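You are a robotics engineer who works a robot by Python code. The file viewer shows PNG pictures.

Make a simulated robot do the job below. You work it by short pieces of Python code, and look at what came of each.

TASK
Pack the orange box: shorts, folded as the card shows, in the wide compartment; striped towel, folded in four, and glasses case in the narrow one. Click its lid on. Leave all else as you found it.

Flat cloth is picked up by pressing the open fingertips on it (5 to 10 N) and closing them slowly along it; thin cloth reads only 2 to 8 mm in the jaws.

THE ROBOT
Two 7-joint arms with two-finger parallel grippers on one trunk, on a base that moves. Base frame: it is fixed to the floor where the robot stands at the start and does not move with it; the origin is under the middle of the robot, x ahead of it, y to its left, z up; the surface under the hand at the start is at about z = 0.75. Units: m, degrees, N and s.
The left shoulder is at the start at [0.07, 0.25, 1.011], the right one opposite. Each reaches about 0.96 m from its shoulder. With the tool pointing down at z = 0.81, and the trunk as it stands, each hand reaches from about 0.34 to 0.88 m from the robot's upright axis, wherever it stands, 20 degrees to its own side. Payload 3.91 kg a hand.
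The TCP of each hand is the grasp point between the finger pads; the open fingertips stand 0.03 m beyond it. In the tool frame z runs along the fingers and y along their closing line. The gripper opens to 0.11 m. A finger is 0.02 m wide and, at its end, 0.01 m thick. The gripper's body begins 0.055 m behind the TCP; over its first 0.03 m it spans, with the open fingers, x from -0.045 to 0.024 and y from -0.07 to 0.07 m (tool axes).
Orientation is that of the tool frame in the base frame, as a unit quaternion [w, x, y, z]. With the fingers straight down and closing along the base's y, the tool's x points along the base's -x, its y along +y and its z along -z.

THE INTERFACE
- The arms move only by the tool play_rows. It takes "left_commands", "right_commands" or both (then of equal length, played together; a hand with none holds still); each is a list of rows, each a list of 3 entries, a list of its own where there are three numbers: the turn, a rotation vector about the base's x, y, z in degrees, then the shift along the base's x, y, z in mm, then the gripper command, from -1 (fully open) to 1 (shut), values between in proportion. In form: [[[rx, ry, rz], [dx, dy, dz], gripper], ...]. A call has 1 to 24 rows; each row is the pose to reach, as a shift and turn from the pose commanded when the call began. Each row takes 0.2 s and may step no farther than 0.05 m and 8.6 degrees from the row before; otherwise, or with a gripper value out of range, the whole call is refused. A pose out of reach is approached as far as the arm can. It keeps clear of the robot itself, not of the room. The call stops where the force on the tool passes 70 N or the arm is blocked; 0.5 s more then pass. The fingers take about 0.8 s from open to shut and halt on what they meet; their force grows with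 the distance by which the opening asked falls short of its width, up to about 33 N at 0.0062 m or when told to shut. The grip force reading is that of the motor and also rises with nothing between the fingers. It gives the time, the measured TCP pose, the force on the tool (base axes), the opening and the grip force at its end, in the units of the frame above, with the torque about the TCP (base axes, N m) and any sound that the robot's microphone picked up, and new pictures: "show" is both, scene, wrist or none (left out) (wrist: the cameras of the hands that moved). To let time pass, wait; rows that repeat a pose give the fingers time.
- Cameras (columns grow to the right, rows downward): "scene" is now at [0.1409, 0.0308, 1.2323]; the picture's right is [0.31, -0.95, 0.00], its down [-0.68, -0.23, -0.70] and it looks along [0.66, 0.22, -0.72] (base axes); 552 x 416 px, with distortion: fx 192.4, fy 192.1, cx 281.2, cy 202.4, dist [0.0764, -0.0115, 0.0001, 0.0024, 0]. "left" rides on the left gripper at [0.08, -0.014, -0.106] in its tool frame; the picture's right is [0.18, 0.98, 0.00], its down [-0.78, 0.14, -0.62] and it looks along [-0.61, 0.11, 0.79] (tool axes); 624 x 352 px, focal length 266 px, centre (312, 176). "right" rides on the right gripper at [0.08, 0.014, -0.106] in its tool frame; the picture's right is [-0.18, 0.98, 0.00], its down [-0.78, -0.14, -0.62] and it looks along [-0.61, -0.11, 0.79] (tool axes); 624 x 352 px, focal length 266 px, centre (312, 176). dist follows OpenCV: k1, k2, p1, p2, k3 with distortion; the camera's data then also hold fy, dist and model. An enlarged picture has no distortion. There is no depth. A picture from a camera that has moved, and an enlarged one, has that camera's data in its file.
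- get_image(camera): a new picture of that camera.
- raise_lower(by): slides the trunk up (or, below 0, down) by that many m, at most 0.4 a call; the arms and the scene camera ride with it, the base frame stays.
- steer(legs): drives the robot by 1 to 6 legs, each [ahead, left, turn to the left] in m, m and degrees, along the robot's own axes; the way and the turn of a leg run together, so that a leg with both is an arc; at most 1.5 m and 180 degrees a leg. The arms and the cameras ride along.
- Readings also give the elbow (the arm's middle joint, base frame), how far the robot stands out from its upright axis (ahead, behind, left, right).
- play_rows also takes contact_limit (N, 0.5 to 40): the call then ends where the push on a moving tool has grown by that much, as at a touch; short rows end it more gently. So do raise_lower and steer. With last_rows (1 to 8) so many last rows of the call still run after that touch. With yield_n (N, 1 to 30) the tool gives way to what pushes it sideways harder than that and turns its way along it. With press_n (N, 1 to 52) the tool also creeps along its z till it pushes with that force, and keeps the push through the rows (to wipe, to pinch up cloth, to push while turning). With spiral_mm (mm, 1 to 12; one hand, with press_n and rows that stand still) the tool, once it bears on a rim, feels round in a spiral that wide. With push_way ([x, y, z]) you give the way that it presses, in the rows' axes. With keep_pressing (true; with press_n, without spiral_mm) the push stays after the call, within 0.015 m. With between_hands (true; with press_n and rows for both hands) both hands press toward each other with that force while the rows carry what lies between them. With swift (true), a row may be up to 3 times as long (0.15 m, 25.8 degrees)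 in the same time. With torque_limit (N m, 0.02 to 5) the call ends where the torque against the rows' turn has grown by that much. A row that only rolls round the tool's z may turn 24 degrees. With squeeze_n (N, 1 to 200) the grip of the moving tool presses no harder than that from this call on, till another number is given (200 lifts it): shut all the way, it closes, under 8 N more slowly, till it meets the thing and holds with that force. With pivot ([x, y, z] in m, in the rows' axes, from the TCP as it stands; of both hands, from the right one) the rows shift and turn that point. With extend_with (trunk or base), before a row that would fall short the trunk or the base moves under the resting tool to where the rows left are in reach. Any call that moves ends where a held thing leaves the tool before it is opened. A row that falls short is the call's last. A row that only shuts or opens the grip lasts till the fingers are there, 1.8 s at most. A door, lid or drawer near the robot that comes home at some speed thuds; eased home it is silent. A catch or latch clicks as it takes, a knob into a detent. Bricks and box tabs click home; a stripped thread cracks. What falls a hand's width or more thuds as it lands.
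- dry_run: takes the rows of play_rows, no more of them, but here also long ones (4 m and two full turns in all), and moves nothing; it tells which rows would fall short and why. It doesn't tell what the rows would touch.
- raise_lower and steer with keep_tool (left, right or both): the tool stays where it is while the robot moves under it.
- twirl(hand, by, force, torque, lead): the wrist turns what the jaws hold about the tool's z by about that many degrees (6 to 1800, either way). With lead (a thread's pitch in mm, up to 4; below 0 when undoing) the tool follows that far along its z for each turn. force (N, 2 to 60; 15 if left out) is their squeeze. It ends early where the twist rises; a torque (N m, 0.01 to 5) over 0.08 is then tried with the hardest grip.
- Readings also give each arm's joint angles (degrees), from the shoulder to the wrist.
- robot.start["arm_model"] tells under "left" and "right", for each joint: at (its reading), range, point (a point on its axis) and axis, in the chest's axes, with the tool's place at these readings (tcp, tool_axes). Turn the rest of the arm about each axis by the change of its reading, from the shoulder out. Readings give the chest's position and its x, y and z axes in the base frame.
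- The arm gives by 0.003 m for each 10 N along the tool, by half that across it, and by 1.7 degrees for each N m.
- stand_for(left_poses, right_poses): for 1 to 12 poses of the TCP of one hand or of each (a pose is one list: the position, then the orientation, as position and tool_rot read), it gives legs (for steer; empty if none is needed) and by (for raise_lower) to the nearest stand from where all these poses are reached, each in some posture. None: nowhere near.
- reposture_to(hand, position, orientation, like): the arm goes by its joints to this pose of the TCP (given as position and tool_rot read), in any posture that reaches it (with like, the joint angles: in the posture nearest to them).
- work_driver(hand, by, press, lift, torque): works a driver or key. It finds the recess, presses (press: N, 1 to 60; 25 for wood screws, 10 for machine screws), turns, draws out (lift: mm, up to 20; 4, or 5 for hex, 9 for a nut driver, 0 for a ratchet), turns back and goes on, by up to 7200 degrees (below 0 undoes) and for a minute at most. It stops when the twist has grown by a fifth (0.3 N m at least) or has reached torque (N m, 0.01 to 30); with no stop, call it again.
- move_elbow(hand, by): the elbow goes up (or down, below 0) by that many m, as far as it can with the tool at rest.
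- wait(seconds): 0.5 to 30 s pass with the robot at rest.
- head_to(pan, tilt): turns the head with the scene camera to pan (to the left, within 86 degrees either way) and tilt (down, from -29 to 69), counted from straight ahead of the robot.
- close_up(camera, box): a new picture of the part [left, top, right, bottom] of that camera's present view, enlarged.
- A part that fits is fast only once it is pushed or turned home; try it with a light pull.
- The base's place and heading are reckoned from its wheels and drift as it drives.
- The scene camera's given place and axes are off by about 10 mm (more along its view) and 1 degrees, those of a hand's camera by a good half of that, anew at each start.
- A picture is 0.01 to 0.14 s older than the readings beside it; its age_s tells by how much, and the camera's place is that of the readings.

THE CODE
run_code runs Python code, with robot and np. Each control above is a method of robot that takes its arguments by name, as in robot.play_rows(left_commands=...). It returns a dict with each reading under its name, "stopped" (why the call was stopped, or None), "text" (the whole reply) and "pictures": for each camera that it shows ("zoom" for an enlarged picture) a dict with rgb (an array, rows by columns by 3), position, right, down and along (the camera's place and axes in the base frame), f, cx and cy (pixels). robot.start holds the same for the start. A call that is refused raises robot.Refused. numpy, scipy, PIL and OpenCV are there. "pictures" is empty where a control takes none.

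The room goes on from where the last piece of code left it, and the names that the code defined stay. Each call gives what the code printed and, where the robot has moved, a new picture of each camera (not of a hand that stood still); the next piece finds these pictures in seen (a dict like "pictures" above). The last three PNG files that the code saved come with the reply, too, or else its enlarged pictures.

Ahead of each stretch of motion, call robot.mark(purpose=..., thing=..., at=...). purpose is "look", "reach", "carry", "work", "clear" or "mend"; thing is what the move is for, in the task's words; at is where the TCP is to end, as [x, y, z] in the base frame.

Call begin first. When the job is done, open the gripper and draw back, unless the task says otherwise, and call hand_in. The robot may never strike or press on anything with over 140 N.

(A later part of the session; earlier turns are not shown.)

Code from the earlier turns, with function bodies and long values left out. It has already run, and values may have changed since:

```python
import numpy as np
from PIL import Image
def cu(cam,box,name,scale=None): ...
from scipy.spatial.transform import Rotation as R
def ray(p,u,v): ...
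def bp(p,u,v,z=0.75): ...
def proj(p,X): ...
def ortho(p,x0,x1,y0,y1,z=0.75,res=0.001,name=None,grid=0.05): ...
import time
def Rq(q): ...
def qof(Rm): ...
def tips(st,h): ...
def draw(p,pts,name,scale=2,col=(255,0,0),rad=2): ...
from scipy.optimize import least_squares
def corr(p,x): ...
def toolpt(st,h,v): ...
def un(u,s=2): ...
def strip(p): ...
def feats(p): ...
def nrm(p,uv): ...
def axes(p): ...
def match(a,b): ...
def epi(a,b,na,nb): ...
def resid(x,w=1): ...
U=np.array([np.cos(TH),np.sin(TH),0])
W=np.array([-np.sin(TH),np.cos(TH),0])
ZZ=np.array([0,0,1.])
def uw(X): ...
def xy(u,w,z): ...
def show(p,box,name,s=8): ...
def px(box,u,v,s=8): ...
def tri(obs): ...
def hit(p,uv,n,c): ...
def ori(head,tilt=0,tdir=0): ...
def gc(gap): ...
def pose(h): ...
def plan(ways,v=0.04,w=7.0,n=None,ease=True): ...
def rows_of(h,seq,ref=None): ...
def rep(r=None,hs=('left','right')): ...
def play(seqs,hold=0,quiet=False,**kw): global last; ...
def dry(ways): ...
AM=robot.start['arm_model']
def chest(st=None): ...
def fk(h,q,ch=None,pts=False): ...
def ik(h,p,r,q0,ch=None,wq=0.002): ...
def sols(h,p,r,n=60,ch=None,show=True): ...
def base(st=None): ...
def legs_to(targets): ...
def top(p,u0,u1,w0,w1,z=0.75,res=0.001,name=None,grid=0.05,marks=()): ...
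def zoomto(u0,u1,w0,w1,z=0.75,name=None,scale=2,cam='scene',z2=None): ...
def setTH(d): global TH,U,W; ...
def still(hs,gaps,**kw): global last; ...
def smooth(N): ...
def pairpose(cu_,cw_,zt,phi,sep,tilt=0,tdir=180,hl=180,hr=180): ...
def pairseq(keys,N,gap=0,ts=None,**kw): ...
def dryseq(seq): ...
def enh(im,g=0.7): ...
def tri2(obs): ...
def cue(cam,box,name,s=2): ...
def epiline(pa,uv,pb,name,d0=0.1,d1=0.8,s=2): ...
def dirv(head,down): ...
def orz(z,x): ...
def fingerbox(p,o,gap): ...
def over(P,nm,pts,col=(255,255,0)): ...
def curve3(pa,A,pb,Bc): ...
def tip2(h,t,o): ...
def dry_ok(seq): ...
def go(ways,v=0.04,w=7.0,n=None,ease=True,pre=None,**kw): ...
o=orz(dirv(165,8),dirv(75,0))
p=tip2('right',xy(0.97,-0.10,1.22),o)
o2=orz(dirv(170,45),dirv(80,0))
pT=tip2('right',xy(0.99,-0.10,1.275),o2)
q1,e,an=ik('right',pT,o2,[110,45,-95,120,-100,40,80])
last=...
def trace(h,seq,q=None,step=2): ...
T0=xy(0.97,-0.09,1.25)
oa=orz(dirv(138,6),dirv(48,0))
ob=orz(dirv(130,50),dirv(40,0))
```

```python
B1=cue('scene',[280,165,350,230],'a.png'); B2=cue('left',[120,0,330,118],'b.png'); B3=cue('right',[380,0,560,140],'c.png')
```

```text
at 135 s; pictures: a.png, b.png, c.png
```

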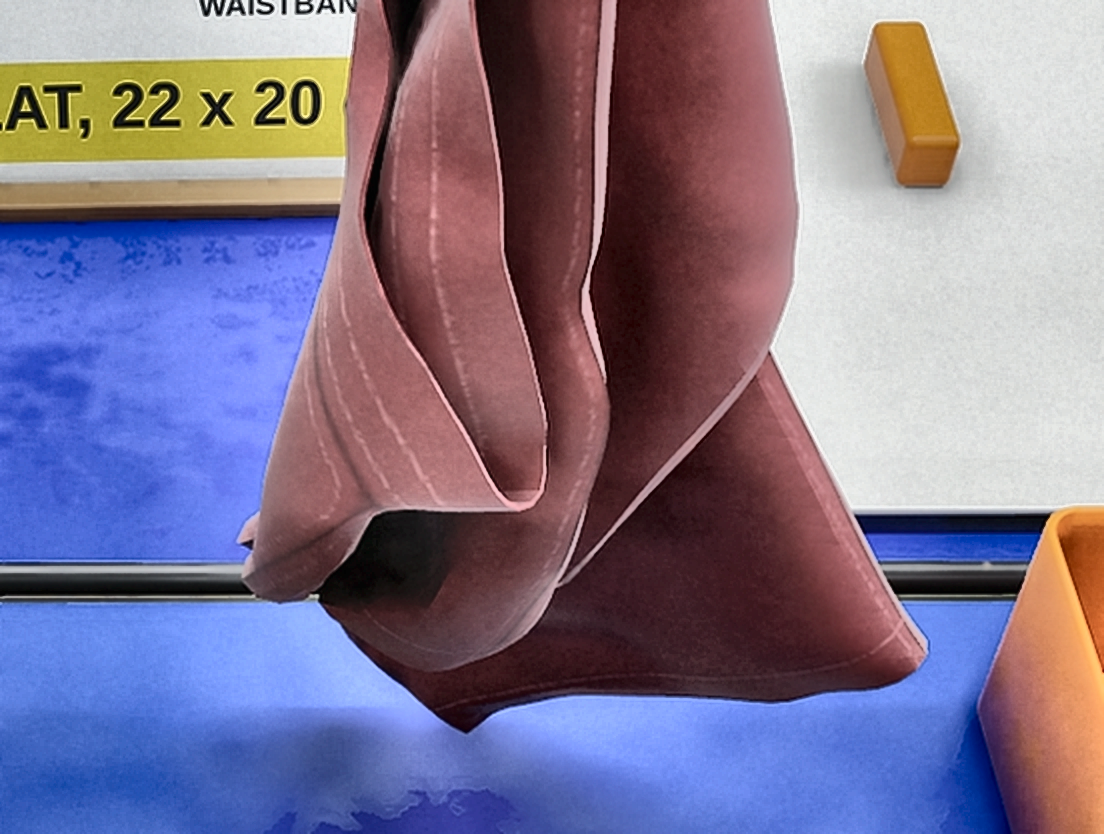

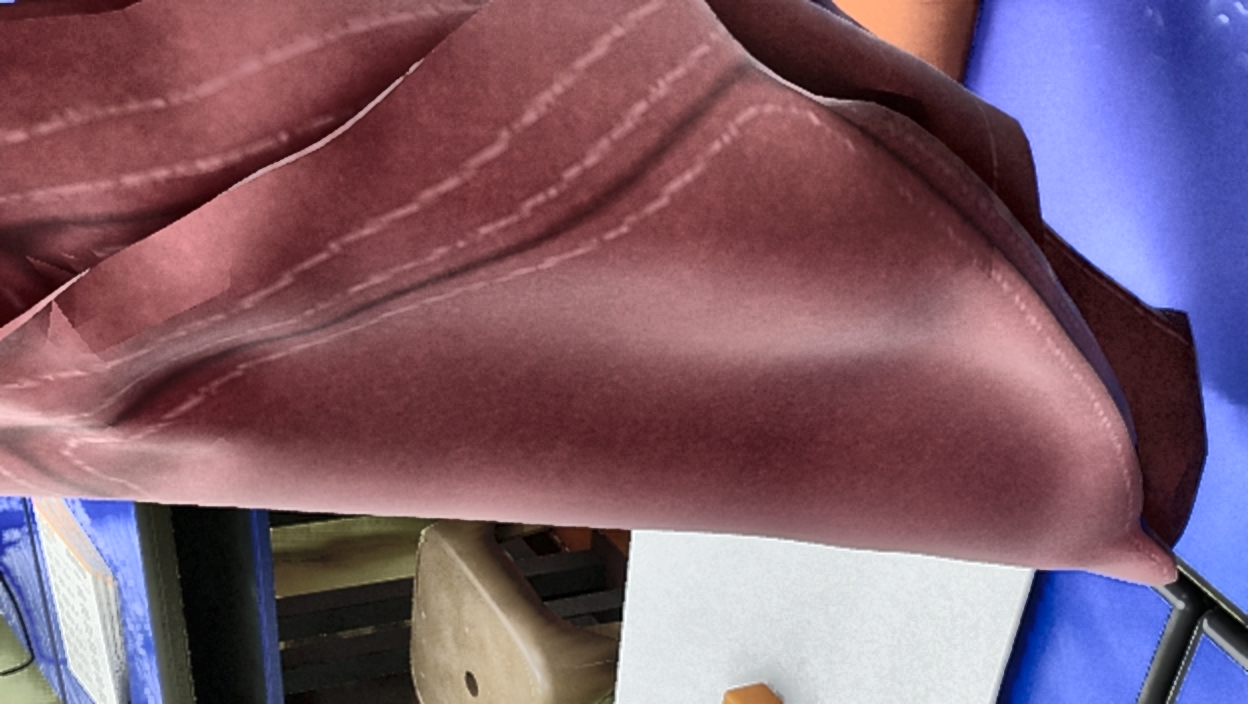

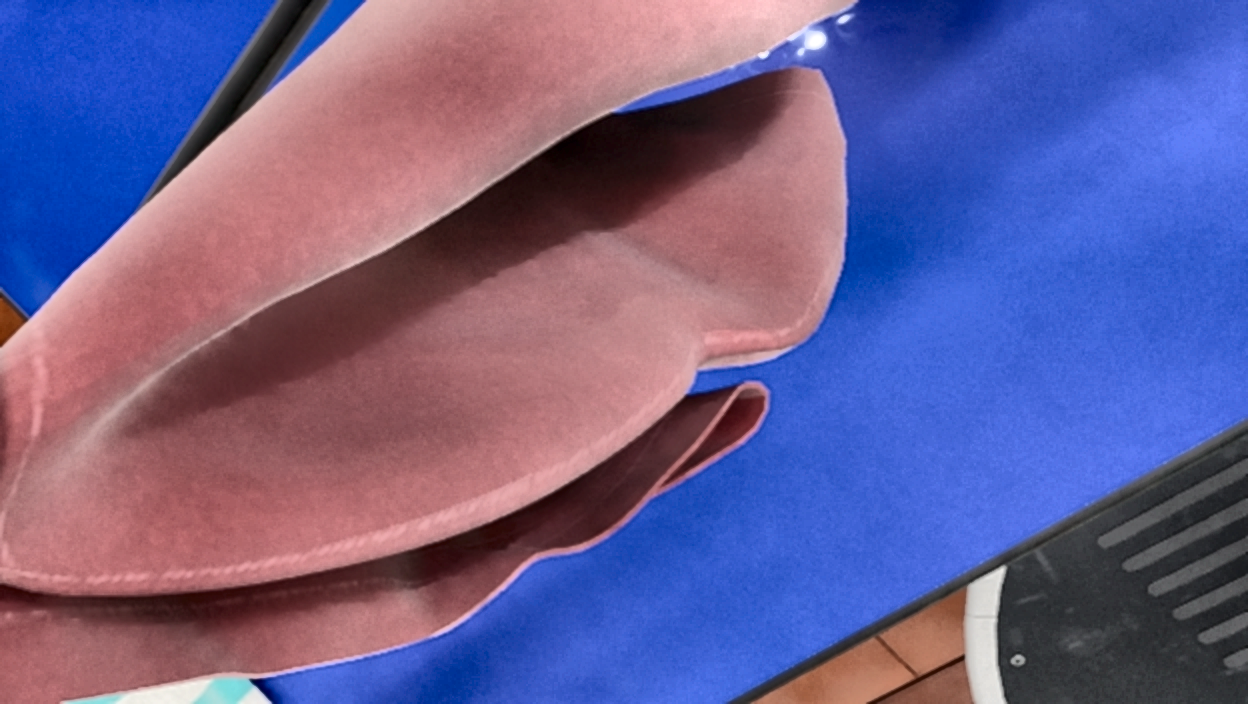

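```python
print('right tips',uw(toolpt(last,'right',[0,0,.03])))
print('corner',tri2([(B1,un((530,505))),(B3,un((760,386)))]))
print('dark line at seam',tri2([(B1,un((378,503))),(B2,un((748,66)))]))
print('stitch 1 at seam',tri2([(B1,un((435,500))),(B2,un((660,3)))]))
print('tip',tri2([(B1,un((240,540))),(B2,un((1172,575)))]))
print('far edge'); curve3(B1,[(545,440),(530,350),(502,240),(490,120)],B3,[(760,386),(735,395),(700,440),(655,495),(600,540),(540,555),(440,632),(250,675)])
print('near edge'); curve3(B1,[(430,385),(400,330),(370,260)],B2,[(480,5),(400,75),(300,150),(200,205),(80,275),(0,335)])
print('leg seam'); curve3(B1,[(605,400),(585,290),(600,150),(575,540)],B3,[(790,345),(700,370),(660,410),(560,485),(400,550),(200,590)])
```

```text
right tips [ 0.9896 -0.0597  1.2805]
corner (array([ 0.984 , -0.132 ,  1.0271]), array([0.0056, 0.0056]))
dark line at seam (array([ 0.956 , -0.1272,  1.0163]), array([0.0014, 0.0014]))
stitch 1 at seam (array([ 0.968, -0.133,  1.026]), array([0.0002, 0.0002]))
tip (array([ 0.9291, -0.0178,  0.8794]), array([0.0005, 0.0005]))
far edge
   (545, 440) (array([ 0.9879, -0.129 ,  1.0431]), array([0.0034, 0.0034]))
   (530, 350) (array([ 0.9862, -0.124 ,  1.0632]), array([0., 0.]))
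   (502, 240) (array([ 0.9773, -0.1252,  1.0958]), array([0.0001, 0.0001]))
   (490, 120) (array([ 0.9731, -0.1189,  1.1218]), array([0., 0.]))
near edge
   (430, 385) (array([ 0.9647, -0.1314,  1.0607]), array([0.0002, 0.0002]))
   (400, 330) (array([ 0.9579, -0.1268,  1.0723]), array([0., 0.]))
   (370, 260) (array([ 0.9513, -0.1208,  1.0864]), array([0.0002, 0.0002]))
leg seam
   (605, 400) (array([ 1.    , -0.1252,  1.0517]), array([0.0036, 0.0036]))
   (585, 290) (array([ 0.9974, -0.1172,  1.0741]), array([0.0001, 0.0001]))
   (600, 150) (array([ 0.9971, -0.1117,  1.1077]), array([0.0001, 0.0001]))
   (575, 540) (array([ 0.9925, -0.1316,  1.0171]), array([0.0086, 0.0086]))
at 135 s; pictures: none, as the robot has not moved
```

```python
TR=toolpt(last,'right',[0,0,.03]); pr,orr=pose('right'); C2=xy(0.980,-0.136,1.03)
def margin(h,q): lo,hi=np.array(AM[h]['range']).T; return np.minimum(q-lo,hi-q).min()
def bestik(h,p,o,q0):
    lo,hi=np.array(AM[h]['range']).T; q,e,an=ik(h,p,o,q0,wq=0.005)
    def f(x):
        P,M=fk(h,x); m=np.minimum(x-lo,hi-x); return np.r_[(P-p)*1000,(M*o.inv()).as_rotvec()*300,np.maximum(0,30-m)*0.05]
    q=least_squares(f,np.clip(q,lo+.1,hi-.1),bounds=(lo,hi),max_nfev=40).x; return q,np.linalg.norm(fk(h,q)[0]-p)
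def gripo(head,down,roll):
    """left tool; roll 0: camera on the right of the approach, closing upright"""
    z=dirv(head,down); return R.from_rotvec(z*np.radians(roll))*orz(z,dirv(head-90,0))
for dl in (-45,-60,-75):
  for u_,w_ in ((0.78,0.02),(0.88,0.02)):
    Rz=R.from_rotvec(ZZ*np.radians(dl)); T=xy(u_,w_,1.28); o=Rz*orr
    q,e=bestik('right',tip2('right',T,o),o,last['right_joint angles'])
    Cn=T+Rz.apply(C2-TR); ol_=gripo(145+dl,25,45)
    ql,el=bestik('left',tip2('left',Cn,ol_),ol_,last['left_joint angles'])
    print(dl,u_,w_,'R',q.round(0),round(e,3),'m %.0f'%margin('right',q),'| L',ql.round(0),round(el,3),'m %.0f'%margin('left',ql),uw(Cn).round(2),'y',uw(ol_.apply([0,1,0])).round(2),'x',uw(ol_.apply([1,0,0])).round(2))
```

```text
-45 0.78 0.02 R [ 119.   -1.  -90.   77. -102.   91.  172.] 0.0 m 0 | L [ 40.  34. -51. 130.  -5. -97. 107.] 0.0 m 14 [ 0.72 -0.03  1.03] y [-0.64 -0.42 -0.64] x [ 0.75 -0.17 -0.64]
-45 0.88 0.02 R [ 119.   14.  -90.   90. -101.   91.  171.] 0.0 m 1 | L [  44.   18.  -58.  123.  -13. -104.  107.] 0.0 m 11 [ 0.82 -0.03  1.03] y [-0.64 -0.42 -0.64] x [ 0.75 -0.17 -0.64]
-60 0.78 0.02 R [ 102.  -10.  -67.   68. -129.  115.  172.] 0.006 m 0 | L [ 37.  42. -44. 130.   9. -77.  99.] 0.0 m 14 [ 0.71 -0.01  1.03] y [-0.73 -0.24 -0.64] x [ 0.68 -0.36 -0.64]
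-60 0.88 0.02 R [ 102.    5.  -69.   83. -123.  115.  172.] 0.01 m 0 | L [ 53.  33. -65. 126.   4. -86. 112.] 0.0 m 18 [ 0.81 -0.01  1.03] y [-0.73 -0.24 -0.64] x [ 0.68 -0.36 -0.64]
-75 0.78 0.02 R [ 107.  -19.  -70.   45. -130.  115.  172.] 0.039 m 0 | L [ 34.  47. -36. 125.  26. -59.  83.] 0.0 m 19 [0.7  0.01 1.03] y [-0.77 -0.04 -0.64] x [ 0.56 -0.52 -0.64]
-75 0.88 0.02 R [ 107.   -1.  -74.   67. -122.  115.  172.] 0.048 m 0 | L [ 42.  35. -48. 124.  15. -68.  90.] 0.0 m 20 [0.8  0.01 1.03] y [-0.77 -0.04 -0.64] x [ 0.56 -0.52 -0.64]
at 135 s; pictures: none, as the robot has not moved
```

```python
Zr=cue('scene',[305,60,365,110],'a.png'); over(Zr,'a.png',tips(last,'right'),(0,255,0))
print('leg seam'); curve3(B1,[(600,150),(585,290),(607,400),(595,470),(575,540),(550,600)],B3,[(820,70),(845,150),(842,260),(820,320),(790,345),(700,370),(660,410),(560,485),(400,550),(200,590)])
im=np.array(Image.open('c.png'))
for pt,col in (((530,505),(255,255,0)),((585,290),(0,255,0)),((607,400),(0,255,255)),((575,540),(255,255,255)),((550,600),(255,0,255))):
    d=ray(B1,*un(pt)); over(B3,'c.png',[B1['position']+d*t for t in np.arange(0.5,0.8,0.01)],col)
```

```text
leg seam
   (600, 150) (array([ 0.9971, -0.1117,  1.1077]), array([0.0001, 0.0001]))
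   (585, 290) (array([ 0.9974, -0.1172,  1.0741]), array([0.0001, 0.0001]))
   (607, 400) (array([ 1.005 , -0.1213,  1.0449]), array([0., 0.]))
   (595, 470) (array([ 1.0075, -0.1113,  1.0112]), array([0., 0.]))
   (575, 540) (array([ 1.0063, -0.1046,  0.9793]), array([0.0009, 0.0009]))
   (550, 600) (array([ 1.0016, -0.1059,  0.9587]), array([0.0017, 0.0017]))
at 135 s; pictures: a.png, c.png
```

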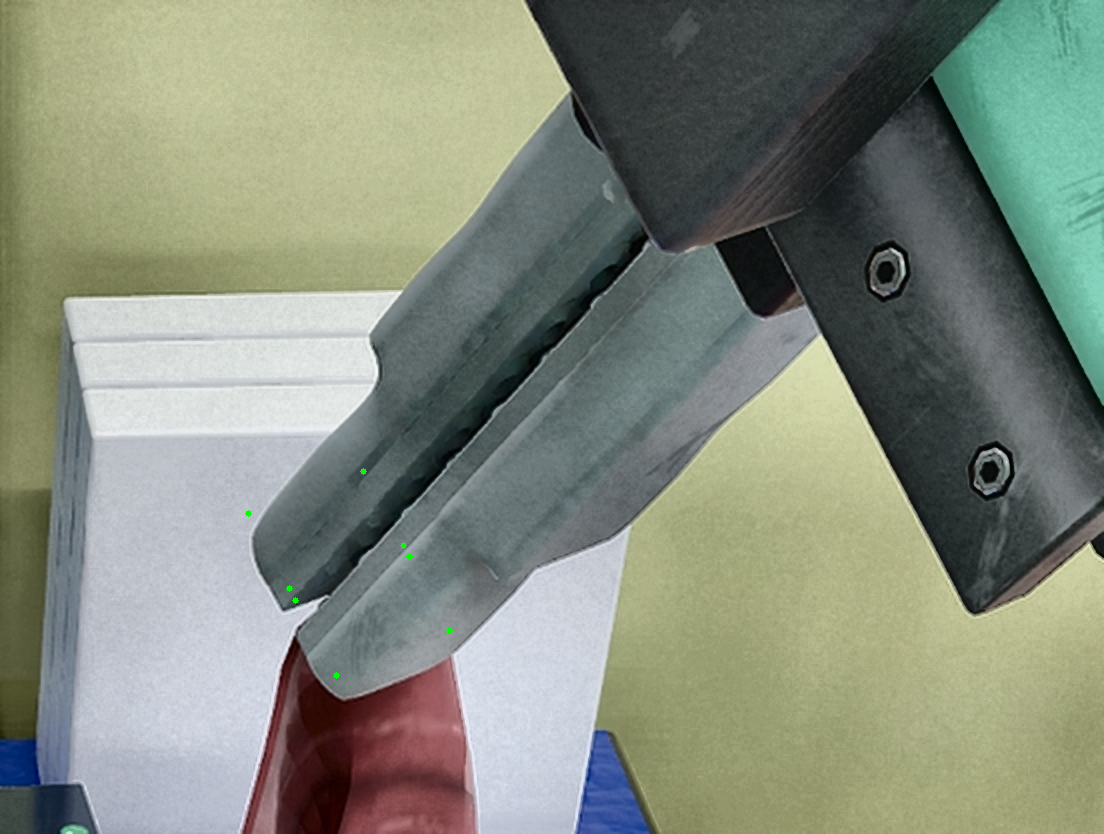

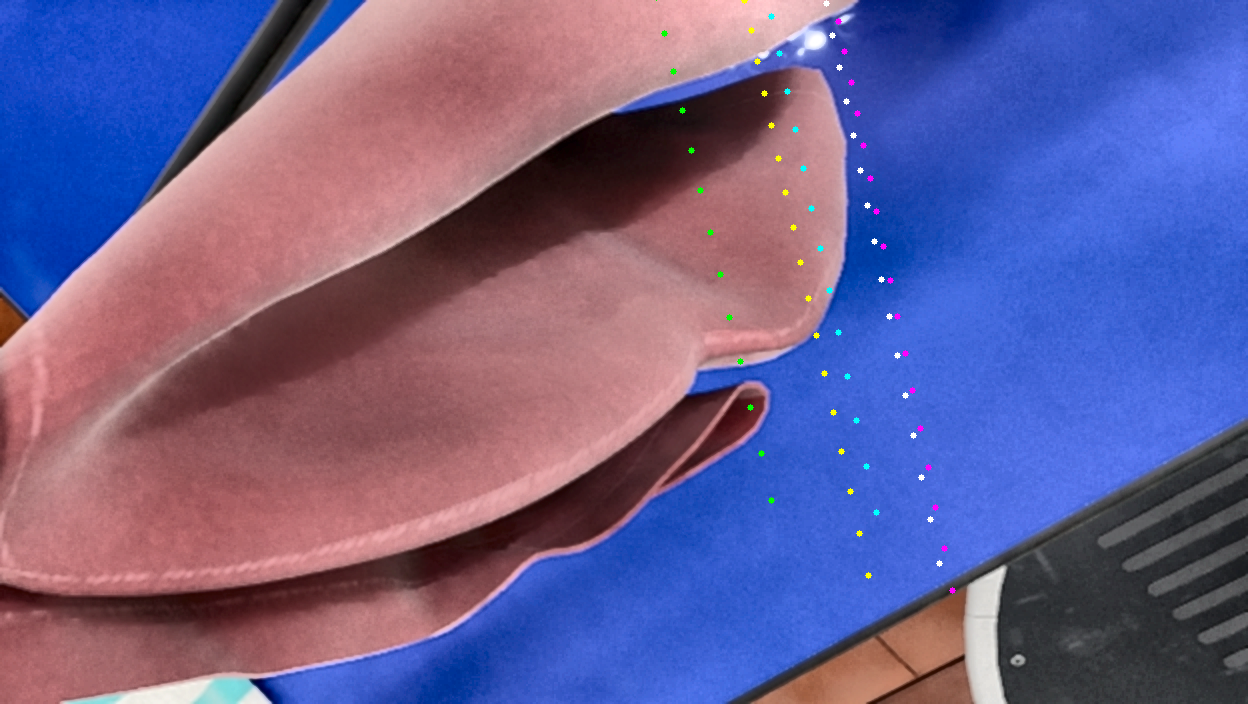

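```python
dl=-40; Rz=R.from_rotvec(ZZ*np.radians(dl)); T=xy(0.88,0.035,1.28); o=Rz*orr
Cn=T+Rz.apply(C2-TR); print(uw(Cn))
oL=gripo(102,20,90); print('x',uw(oL.apply([1,0,0])))
preL=tip2('left',Cn-dirv(102,20)*0.06-0.01*U,oL)
oM=gripo(55,35,45)
ways={'right':[(tip2('right',(T+TR)/2,R.from_rotvec(ZZ*np.radians(dl/2))*orr),R.from_rotvec(ZZ*np.radians(dl/2))*orr,0),(tip2('right',T,o),o,0)],
      'left':[(tip2('left',xy(0.77,-0.13,1.07),oM),oM,0.04),(preL,oL,0.035)]}
sq=plan(ways,v=0.02,w=6); print(len(sq['left']),dry_ok(sq)); trace('left',sq['left'],step=4); trace('right',sq['right'],step=6)
```

```text
[ 0.8236 -0.0173  1.0295]
x [ 0.0711 -0.3345 -0.9397]
DRY: left hand would fall short: row 9, 10 (row 9: joint 4 at its end (1 is at the shoulder); short by 0.006 m and 5.0 degrees; another posture of the arm reaches the last pose; with extend_with the robot looks for a place from which the rows are in reach)
17 False
    0 [ 56.  55. -41. 124.  97. -73.  71.] 0.0 [ 0.33 -0.35  1.09]
    4 [ 52.  56. -44. 138.  67. -68.  82.] 0.0 [ 0.32 -0.37  1.08]
    8 [ 51.  48. -52. 144.  34. -82.  89.] 0.004 [ 0.36 -0.34  1.04]
    12 [  57.   33.  -68.  140.    9. -105.   87.] 0.0 [ 0.45 -0.27  1.03]
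    16 [  55.   21.  -73.  129.  -12. -115.   75.] 0.0 [ 0.52 -0.24  1.  ]
    0 [113.  43. -79. 112. -87.  75. 126.] 0.0 [ 1.41 -0.27  1.33]
    6 [116.  31. -85. 105. -96.  79. 147.] 0.0 [ 1.34 -0.24  1.37]
    12 [ 118.   20.  -89.   95. -100.   84.  160.] 0.0 [ 1.27 -0.22  1.39]
    16 [ 118.   15.  -90.   89. -101.   87.  165.] 0.0 [ 1.23 -0.21  1.39]
at 135 s; pictures: scene
```

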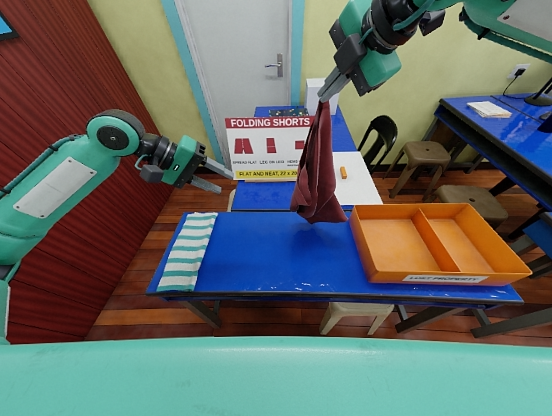

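```python
dl=-48; Rz=R.from_rotvec(ZZ*np.radians(dl)); T=xy(0.84,0.11,1.28); o=Rz*orr
Cn=T+Rz.apply(C2-TR); print(uw(Cn))
oL=gripo(94,20,90)
preL=tip2('left',Cn-dirv(94,20)*0.06-0.01*U,oL)
oM=gripo(52,33,45); oh=R.from_rotvec(ZZ*np.radians(dl/2))*orr
ways={'right':[(tip2('right',(T+TR)/2+0.02*W,oh),oh,0),(tip2('right',T,o),o,0)],
      'left':[(tip2('left',xy(0.76,-0.06,1.07),oM),oM,0.04),(preL,oL,0.035)]}
sq=plan(ways,v=0.018,w=6); print(len(sq['left']),dry_ok(sq)); trace('left',sq['left'],step=4); trace('right',sq['right'],step=6)
```

```text
[0.7769 0.0661 1.0295]
17 True
    0 [ 56.  54. -41. 123.  97. -73.  71.] 0.0 [ 0.33 -0.35  1.09]
    4 [ 53.  55. -44. 129.  73. -65.  72.] 0.0 [ 0.33 -0.36  1.08]
    8 [ 50.  51. -48. 132.  44. -65.  76.] 0.0 [ 0.35 -0.35  1.05]
    12 [ 53.  42. -58. 130.  17. -81.  76.] 0.0 [ 0.4  -0.31  1.03]
    16 [ 56.  35. -67. 124.  -1. -91.  73.] 0.0 [ 0.44 -0.27  1.03]
    0 [113.  43. -80. 111. -87.  74. 126.] 0.0 [ 1.41 -0.27  1.33]
    6 [115.  27. -86.  96. -98.  78. 144.] 0.0 [ 1.31 -0.22  1.36]
    12 [ 116.   11.  -91.   78. -103.   83.  157.] 0.0 [ 1.2  -0.2   1.38]
    16 [ 116.    2.  -93.   67. -104.   87.  162.] 0.0 [ 1.14 -0.2   1.38]
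at 135 s; pictures: scene
```

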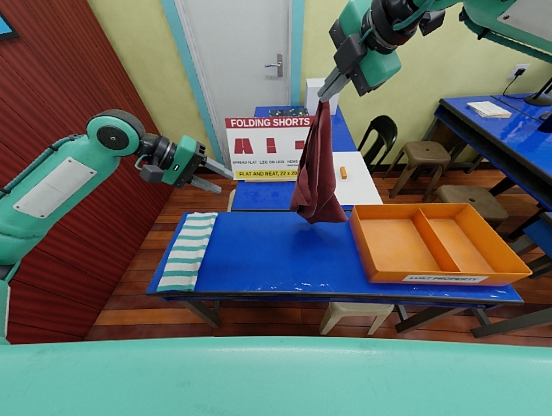

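```python
robot.mark(purpose='reach',thing='shorts',at=Cn.tolist())
play(sq)
time.sleep(2)
B1=cue('scene',[225,130,305,200],'a.png'); B2=cue('left',[180,20,444,200],'b.png'); B3=cue('right',[340,0,560,140],'c.png')
```

```text
t 139.9 stopped None base [1.014, -0.4092, 103.2] chest z 1.209
  right uwz [0.8373 0.0909 1.3024] xhead 352.0 z [ 0.09  0.64 -0.77] F [ 0.3 -0.3 -1.5] gap 0.0015 gf 32.9 q [116.2, 3.3, -92.3, 68.2, -103.8, 86.9, 162.7] elb [ 1.15 -0.2   1.39]
  left uwz [ 0.7739 -0.0192  1.0601] xhead 273.9 z [-0.06  0.94 -0.34] F [-2.  -0.6  0.1] gap 0.0366 gf 0.1 q [56.9, 34.4, -67.8, 125.0, -1.2, -91.5, 72.9] elb [ 0.44 -0.27  1.03]
  > left joints allow a turn about the tool's z of: [310.0, -160.0]
  > right joints allow a turn about the tool's z of: [10.0, -330.0]
at 145 s; pictures: scene, right, left, a.png, b.png, c.png
```

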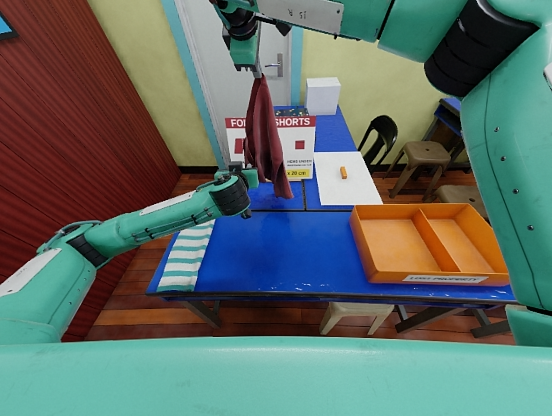

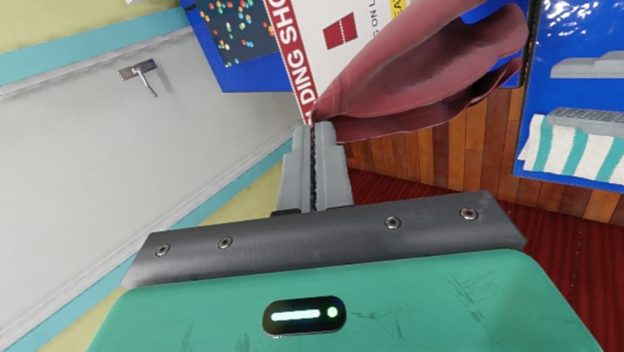

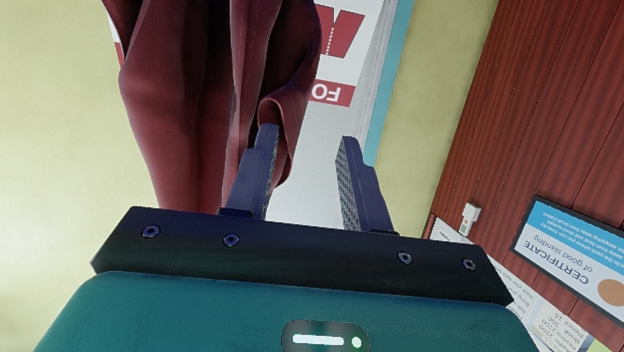

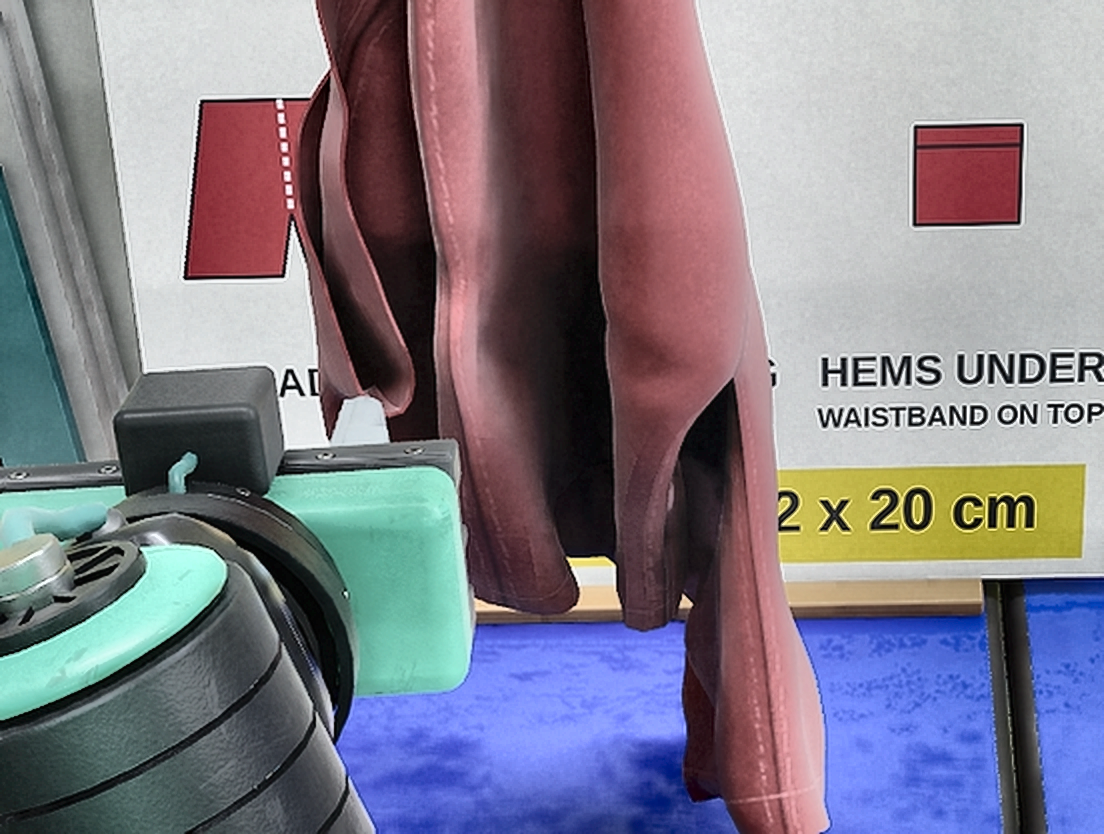

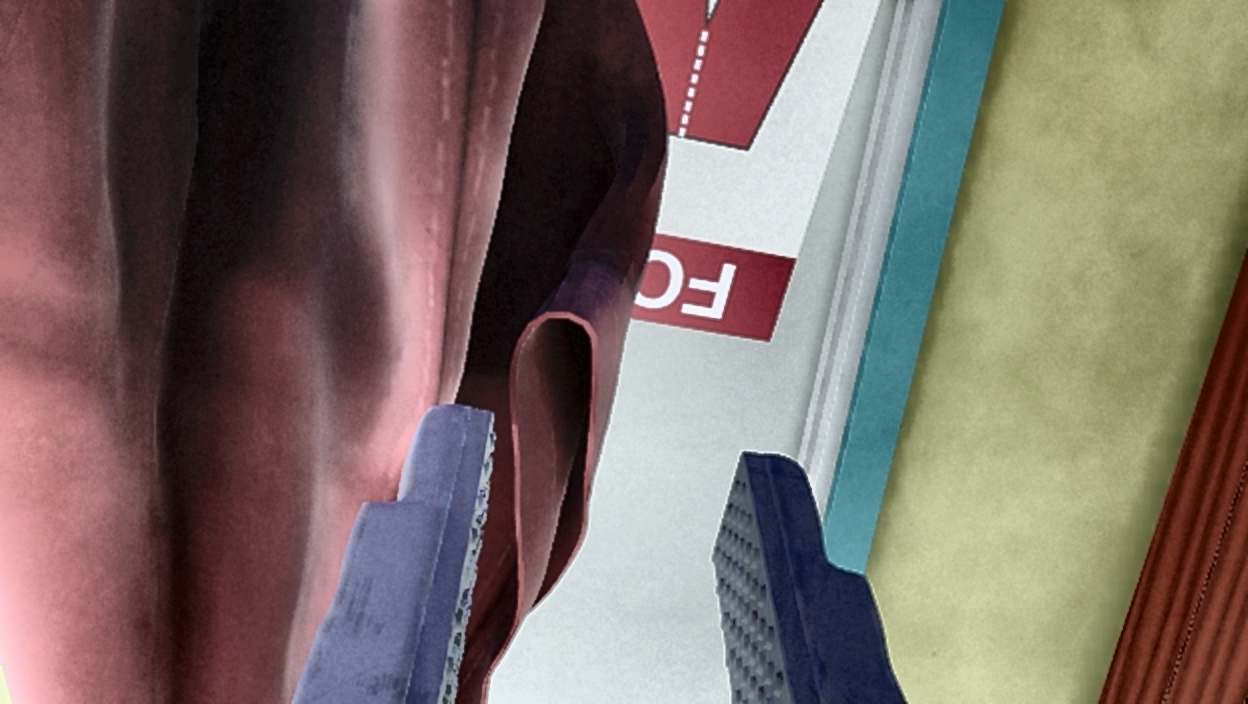

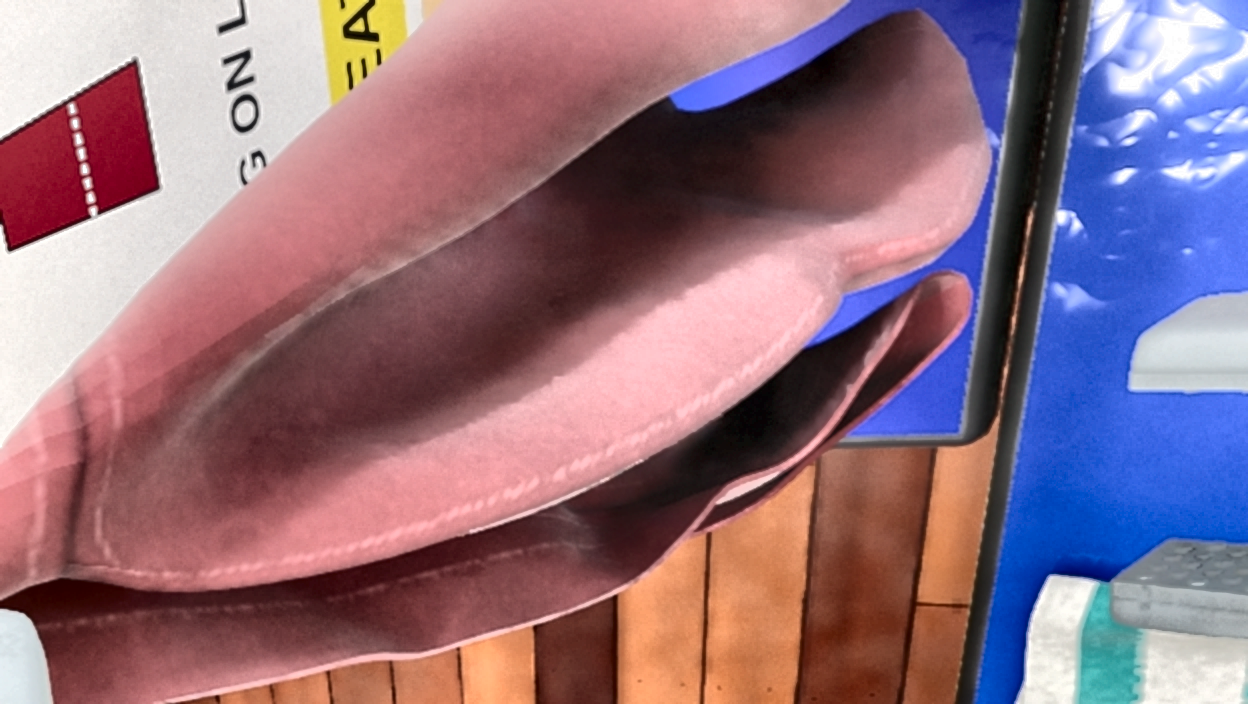

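```python
def redmask(im):
    a=im.astype(float); return (a[...,0]>1.35*a[...,1])&(a[...,0]>1.15*a[...,2])&(a[...,0]>25)
for i in range(4):
    p=robot.close_up(camera='left',box=[180,20,444,200]); im=p['pictures']['zoom']['rgb']; m=redmask(im)
    print(p.get('time_s'),[np.where(m[r,:345])[0].max() for r in (200,240)]); time.sleep(0.25)
print('corner',tri2([(B1,un((398,415))),(B2,un((560,315)))]),tri2([(B3,un((955,275))),(B2,un((560,315)))]))
print('inner edge (left+right cam)'); curve3(B2,[(515,360),(515,450),(520,560)],B3,[(950,273),(918,287),(890,340),(830,430),(780,470),(720,488)])
print('inner edge (left+scene)'); curve3(B2,[(515,360),(515,450),(520,560)],B1,[(405,410),(413,375),(385,290),(348,195),(346,120)])
print('outer edge'); curve3(B2,[(594,345),(592,440),(585,530)],B1,[(385,412),(355,385),(325,290),(300,200)])
print('leg edge'); curve3(B2,[(462,380),(480,290),(510,130)],B3,[(990,160),(975,215),(940,258),(845,290),(800,345),(700,425),(640,460)])
print('left tips',np.array([uw(t) for t in tips(last,'left')])[[0,1,4,5]])
print('seen left tips',tri2([(B3,un((1130,388))),(B2,un((495,440)))]))
```

```text
None [np.int64(294), np.int64(285)]
None [np.int64(305), np.int64(295)]
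None [np.int64(303), np.int64(293)]
None [np.int64(289), np.int64(279)]
corner (array([0.788 , 0.0504, 1.0265]), array([0.0075, 0.0075])) (array([0.7902, 0.0559, 1.0253]), array([0.0104, 0.0104]))
inner edge (left+right cam)
   (515, 360) (array([0.7868, 0.0673, 1.0384]), array([0., 0.]))
   (515, 450) (array([0.7843, 0.0682, 1.0563]), array([0., 0.]))
   (520, 560) (array([0.7796, 0.0819, 1.0828]), array([0.0006, 0.0006]))
inner edge (left+scene)
   (515, 360) (array([0.7855, 0.1008, 1.0413]), array([0.0001, 0.0001]))
   (515, 450) (array([0.7828, 0.0977, 1.0613]), array([0.0001, 0.0001]))
   (520, 560) (array([0.7805, 0.1002, 1.0876]), array([0.0028, 0.0028]))
outer edge
   (594, 345) (array([0.7676, 0.1047, 1.0353]), array([0., 0.]))
   (592, 440) (array([0.7636, 0.1122, 1.0584]), array([0., 0.]))
   (585, 530) (array([0.7675, 0.0861, 1.0747]), array([0.0024, 0.0024]))
leg edge
   (462, 380) (array([0.7966, 0.0779, 1.0451]), array([0., 0.]))
   (480, 290) (array([0.7953, 0.0789, 1.0267]), array([0.0001, 0.0001]))
   (510, 130) (array([0.7934, 0.0759, 0.9965]), array([0., 0.]))
left tips [[0.79   0.0136 1.0592]
 [0.7905 0.0067 1.0404]
 [0.7535 0.0111 1.0592]
 [0.754  0.0043 1.0404]]
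seen left tips (array([0.7872, 0.024 , 1.0487]), array([0.003, 0.003]))
at 150 s; pictures: 168_zoom.png, 169_zoom.png, 170_zoom.png
```

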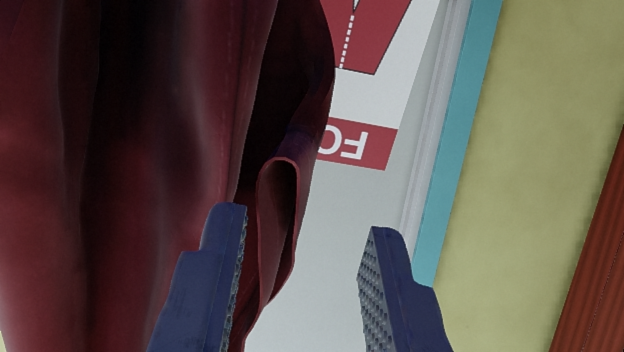

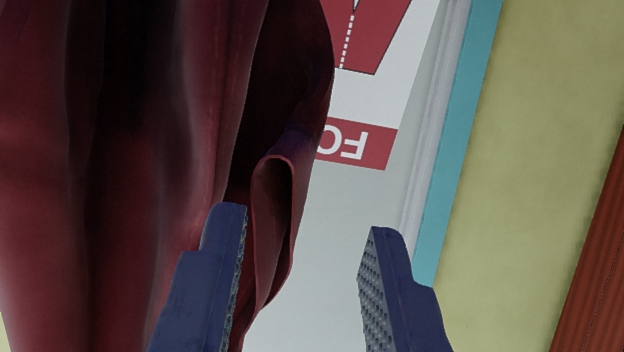

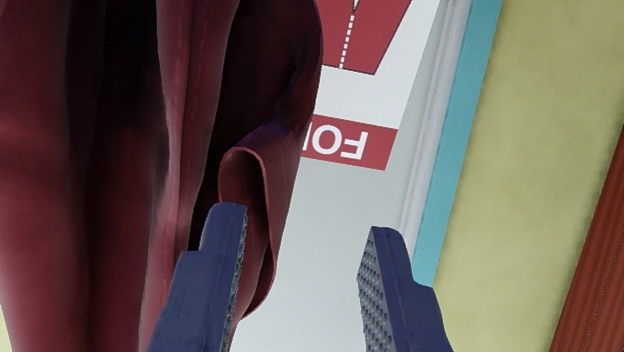

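```python
pr,orr=pose('right'); pl,ol=pose('left')
robot.mark(purpose='reach',thing='shorts',at=(Cn-0.045*ZZ).tolist())
go({'right':[(pr-0.045*ZZ,orr,0)],'left':[(pl-0.05*ZZ,ol,0.035)]},n=6)
last=robot.wait(seconds=2.5)
for i in range(4):
    p=robot.close_up(camera='left',box=[180,20,444,200]); im=p['pictures']['zoom']['rgb']; m=redmask(im)
    print([np.where(m[r,:345])[0].max() for r in (200,240)]); time.sleep(0.25)
B1=cue('scene',[225,135,305,215],'a.png'); B2=cue('left',[180,20,444,200],'b.png'); B3=cue('right',[340,0,560,140],'c.png')
```

```text
t 152.6 stopped None base [1.014, -0.4092, 103.2] chest z 1.2089
  right uwz [0.8367 0.0905 1.2576] xhead 352.0 z [ 0.09  0.64 -0.76] F [ 0.2 -0.  -1.2] gap 0.0015 gf 33.1 q [113.9, 4.3, -95.0, 72.3, -105.4, 84.3, 166.7] elb [ 1.16 -0.19  1.37]
  left uwz [ 0.7742 -0.0186  1.0098] xhead 274.1 z [-0.06  0.94 -0.34] F [-2.  -0.9  0. ] gap 0.0366 gf 0.0 q [52.7, 35.0, -70.9, 122.5, -6.8, -87.4, 76.3] elb [ 0.43 -0.29  1.01]
  > left joints allow a turn about the tool's z of: [310.0, -150.0]
  > right joints allow a turn about the tool's z of: [10.0, -340.0]
[np.int64(344), np.int64(289)]
[np.int64(344), np.int64(294)]
[np.int64(344), np.int64(294)]
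[np.int64(344), np.int64(294)]
at 156 s; pictures: scene, right, left, a.png, b.png, c.png
```

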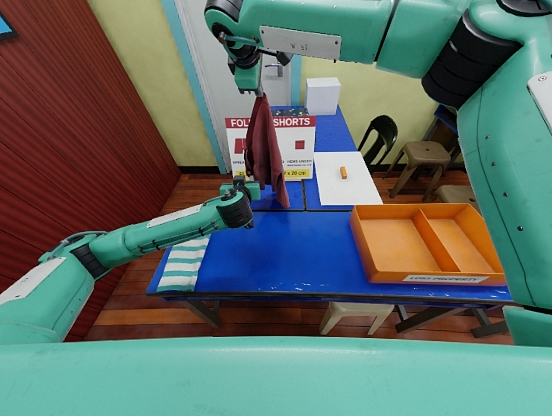

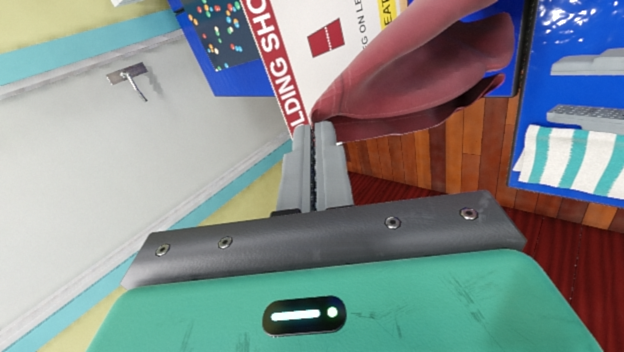

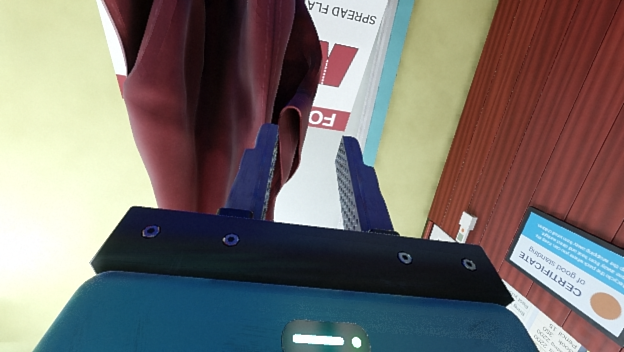

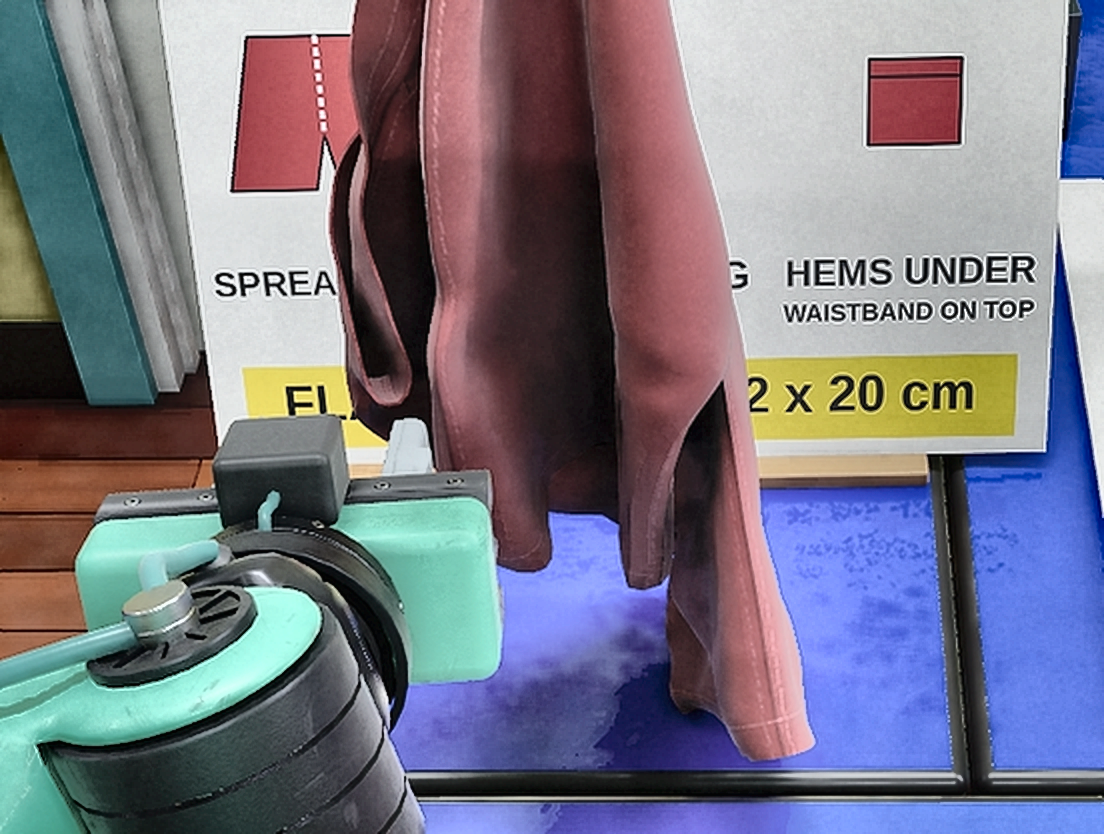

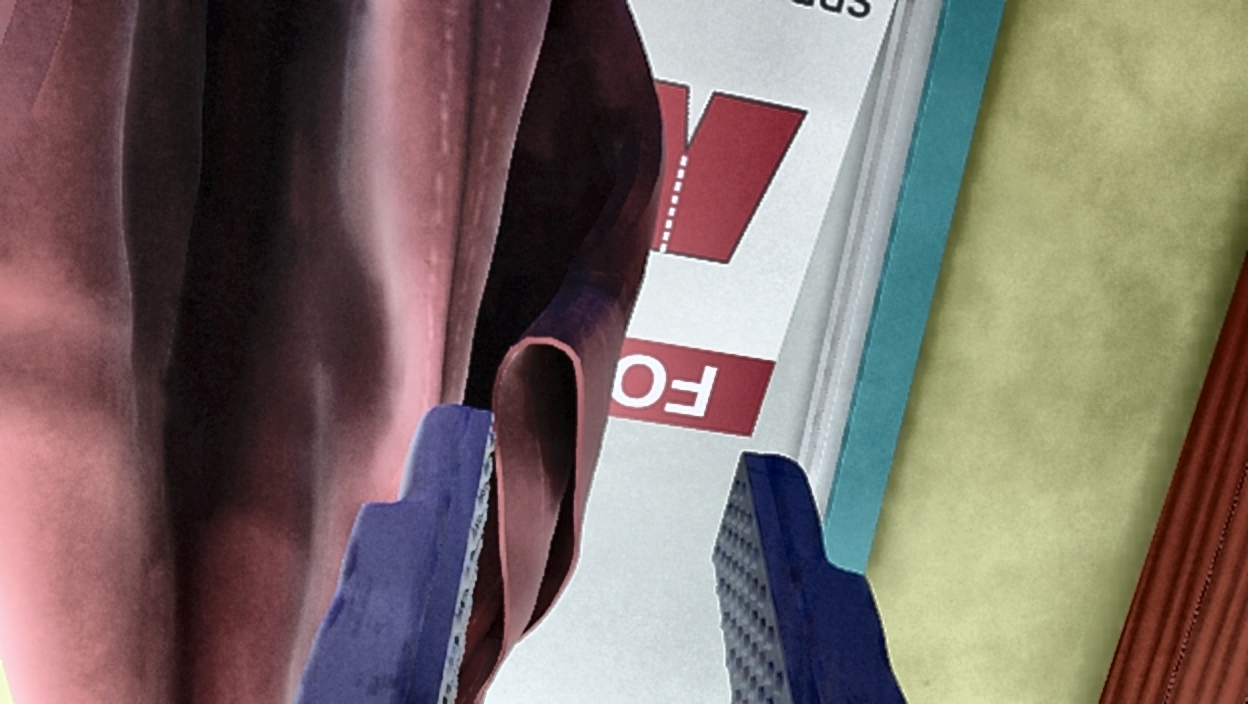

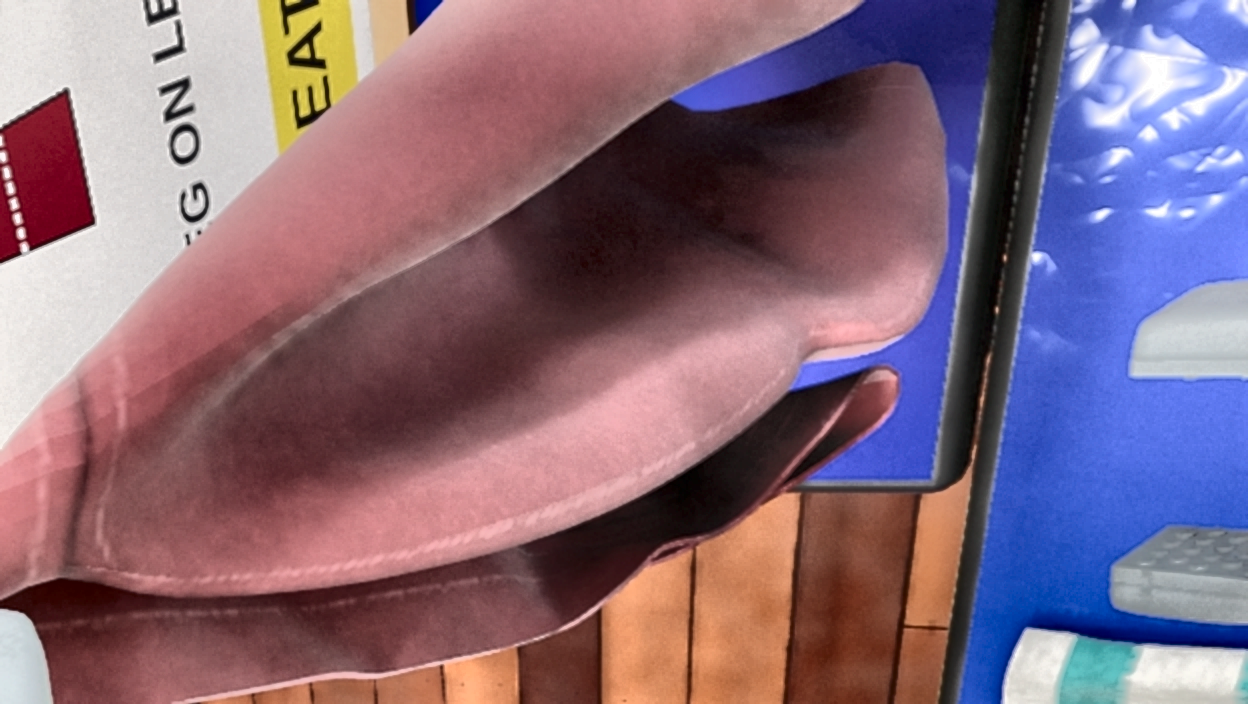

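```python
tl=np.array([uw(t) for t in tips(last,'left')]); print('left tips',tl[[0,1,4,5]])
print('proj in right cam',proj(B3,tips(last,'left'))*2)
print('seen inner tip',tri2([(B3,un((1131,374))),(B2,un((494,440)))]))
print('corner',tri2([(B1,un((390,403))),(B2,un((543,340)))]),tri2([(B3,un((892,375))),(B2,un((543,340)))]),tri2([(B3,un((892,375))),(B1,un((390,403)))]))
print('inner edge (left+right cam)'); curve3(B2,[(499,385),(498,470),(505,580)],B3,[(880,369),(860,376),(835,415),(790,470),(740,518),(655,550)])
print('leg edge'); curve3(B2,[(465,390),(482,280),(510,130)],B3,[(946,200),(938,280),(910,332),(805,360),(780,400),(690,470),(560,535)])
```

```text
left tips [[0.7904 0.0142 1.0091]
 [0.7909 0.0073 0.9903]
 [0.7539 0.0118 1.0091]
 [0.7544 0.0049 0.9903]]
proj in right cam [[1204.3452  356.8618]
 [1270.0194  314.4779]
 [1278.2252  257.1585]
 [1211.3927  299.1548]
 [1180.7868  549.7649]
 [1242.5384  506.4407]
 [1235.6565  554.5127]
 [1174.8977  597.9863]]
seen inner tip (array([0.7877, 0.0247, 0.9989]), array([0.003, 0.003]))
corner (array([0.7814, 0.054 , 0.9834]), array([0.0018, 0.0018])) (array([0.7823, 0.0651, 0.9838]), array([0.0002, 0.0002])) (array([0.7772, 0.0673, 0.9723]), array([0.0008, 0.0008]))
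inner edge (left+right cam)
   (499, 385) (array([0.7884, 0.0654, 0.9941]), array([0.0013, 0.0013]))
   (498, 470) (array([0.7876, 0.0675, 1.0108]), array([0., 0.]))
   (505, 580) (array([0.7827, 0.0708, 1.0349]), array([0., 0.]))
leg edge
   (465, 390) (array([0.7962, 0.06  , 0.995 ]), array([0., 0.]))
   (482, 280) (array([0.7955, 0.0613, 0.9746]), array([0., 0.]))
   (510, 130) (array([0.794 , 0.0647, 0.9479]), array([0.0001, 0.0001]))
at 156 s; pictures: none, as the robot has not moved
```

```python
oL=gripo(104,20,90); yv=oL.apply([0,1,0]); yv=yv*np.sign(yv@U); g_=0.034
def inner(t): return tip2('left',np.array(t)-yv*g_/2,oL)
robot.mark(purpose='reach',thing='shorts',at=inner(xy(0.784,0.076,0.985)).tolist())
go({'left':[(inner(xy(0.787,0.035,0.972)),oL,g_),(inner(xy(0.777,0.074,0.956)),oL,g_)]},v=0.014,w=4)
B1=cue('scene',[225,135,305,215],'a.png'); B2=cue('left',[180,20,444,200],'b.png'); B3=cue('right',[400,0,620,140],'c.png')
```

```text
t 158.2 stopped None base [1.014, -0.4092, 103.2] chest z 1.2088
  left uwz [0.7669 0.0425 0.9663] xhead 283.8 z [-0.23  0.91 -0.34] F [-1.5 -0.7  0.1] gap 0.0337 gf 0.2 q [52.0, 28.9, -71.0, 107.7, -11.4, -87.8, 80.5] elb [ 0.47 -0.27  0.99]
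  > left joints allow a turn about the tool's z of: [310.0, -140.0]
at 159 s; pictures: scene, left, a.png, b.png, c.png
```

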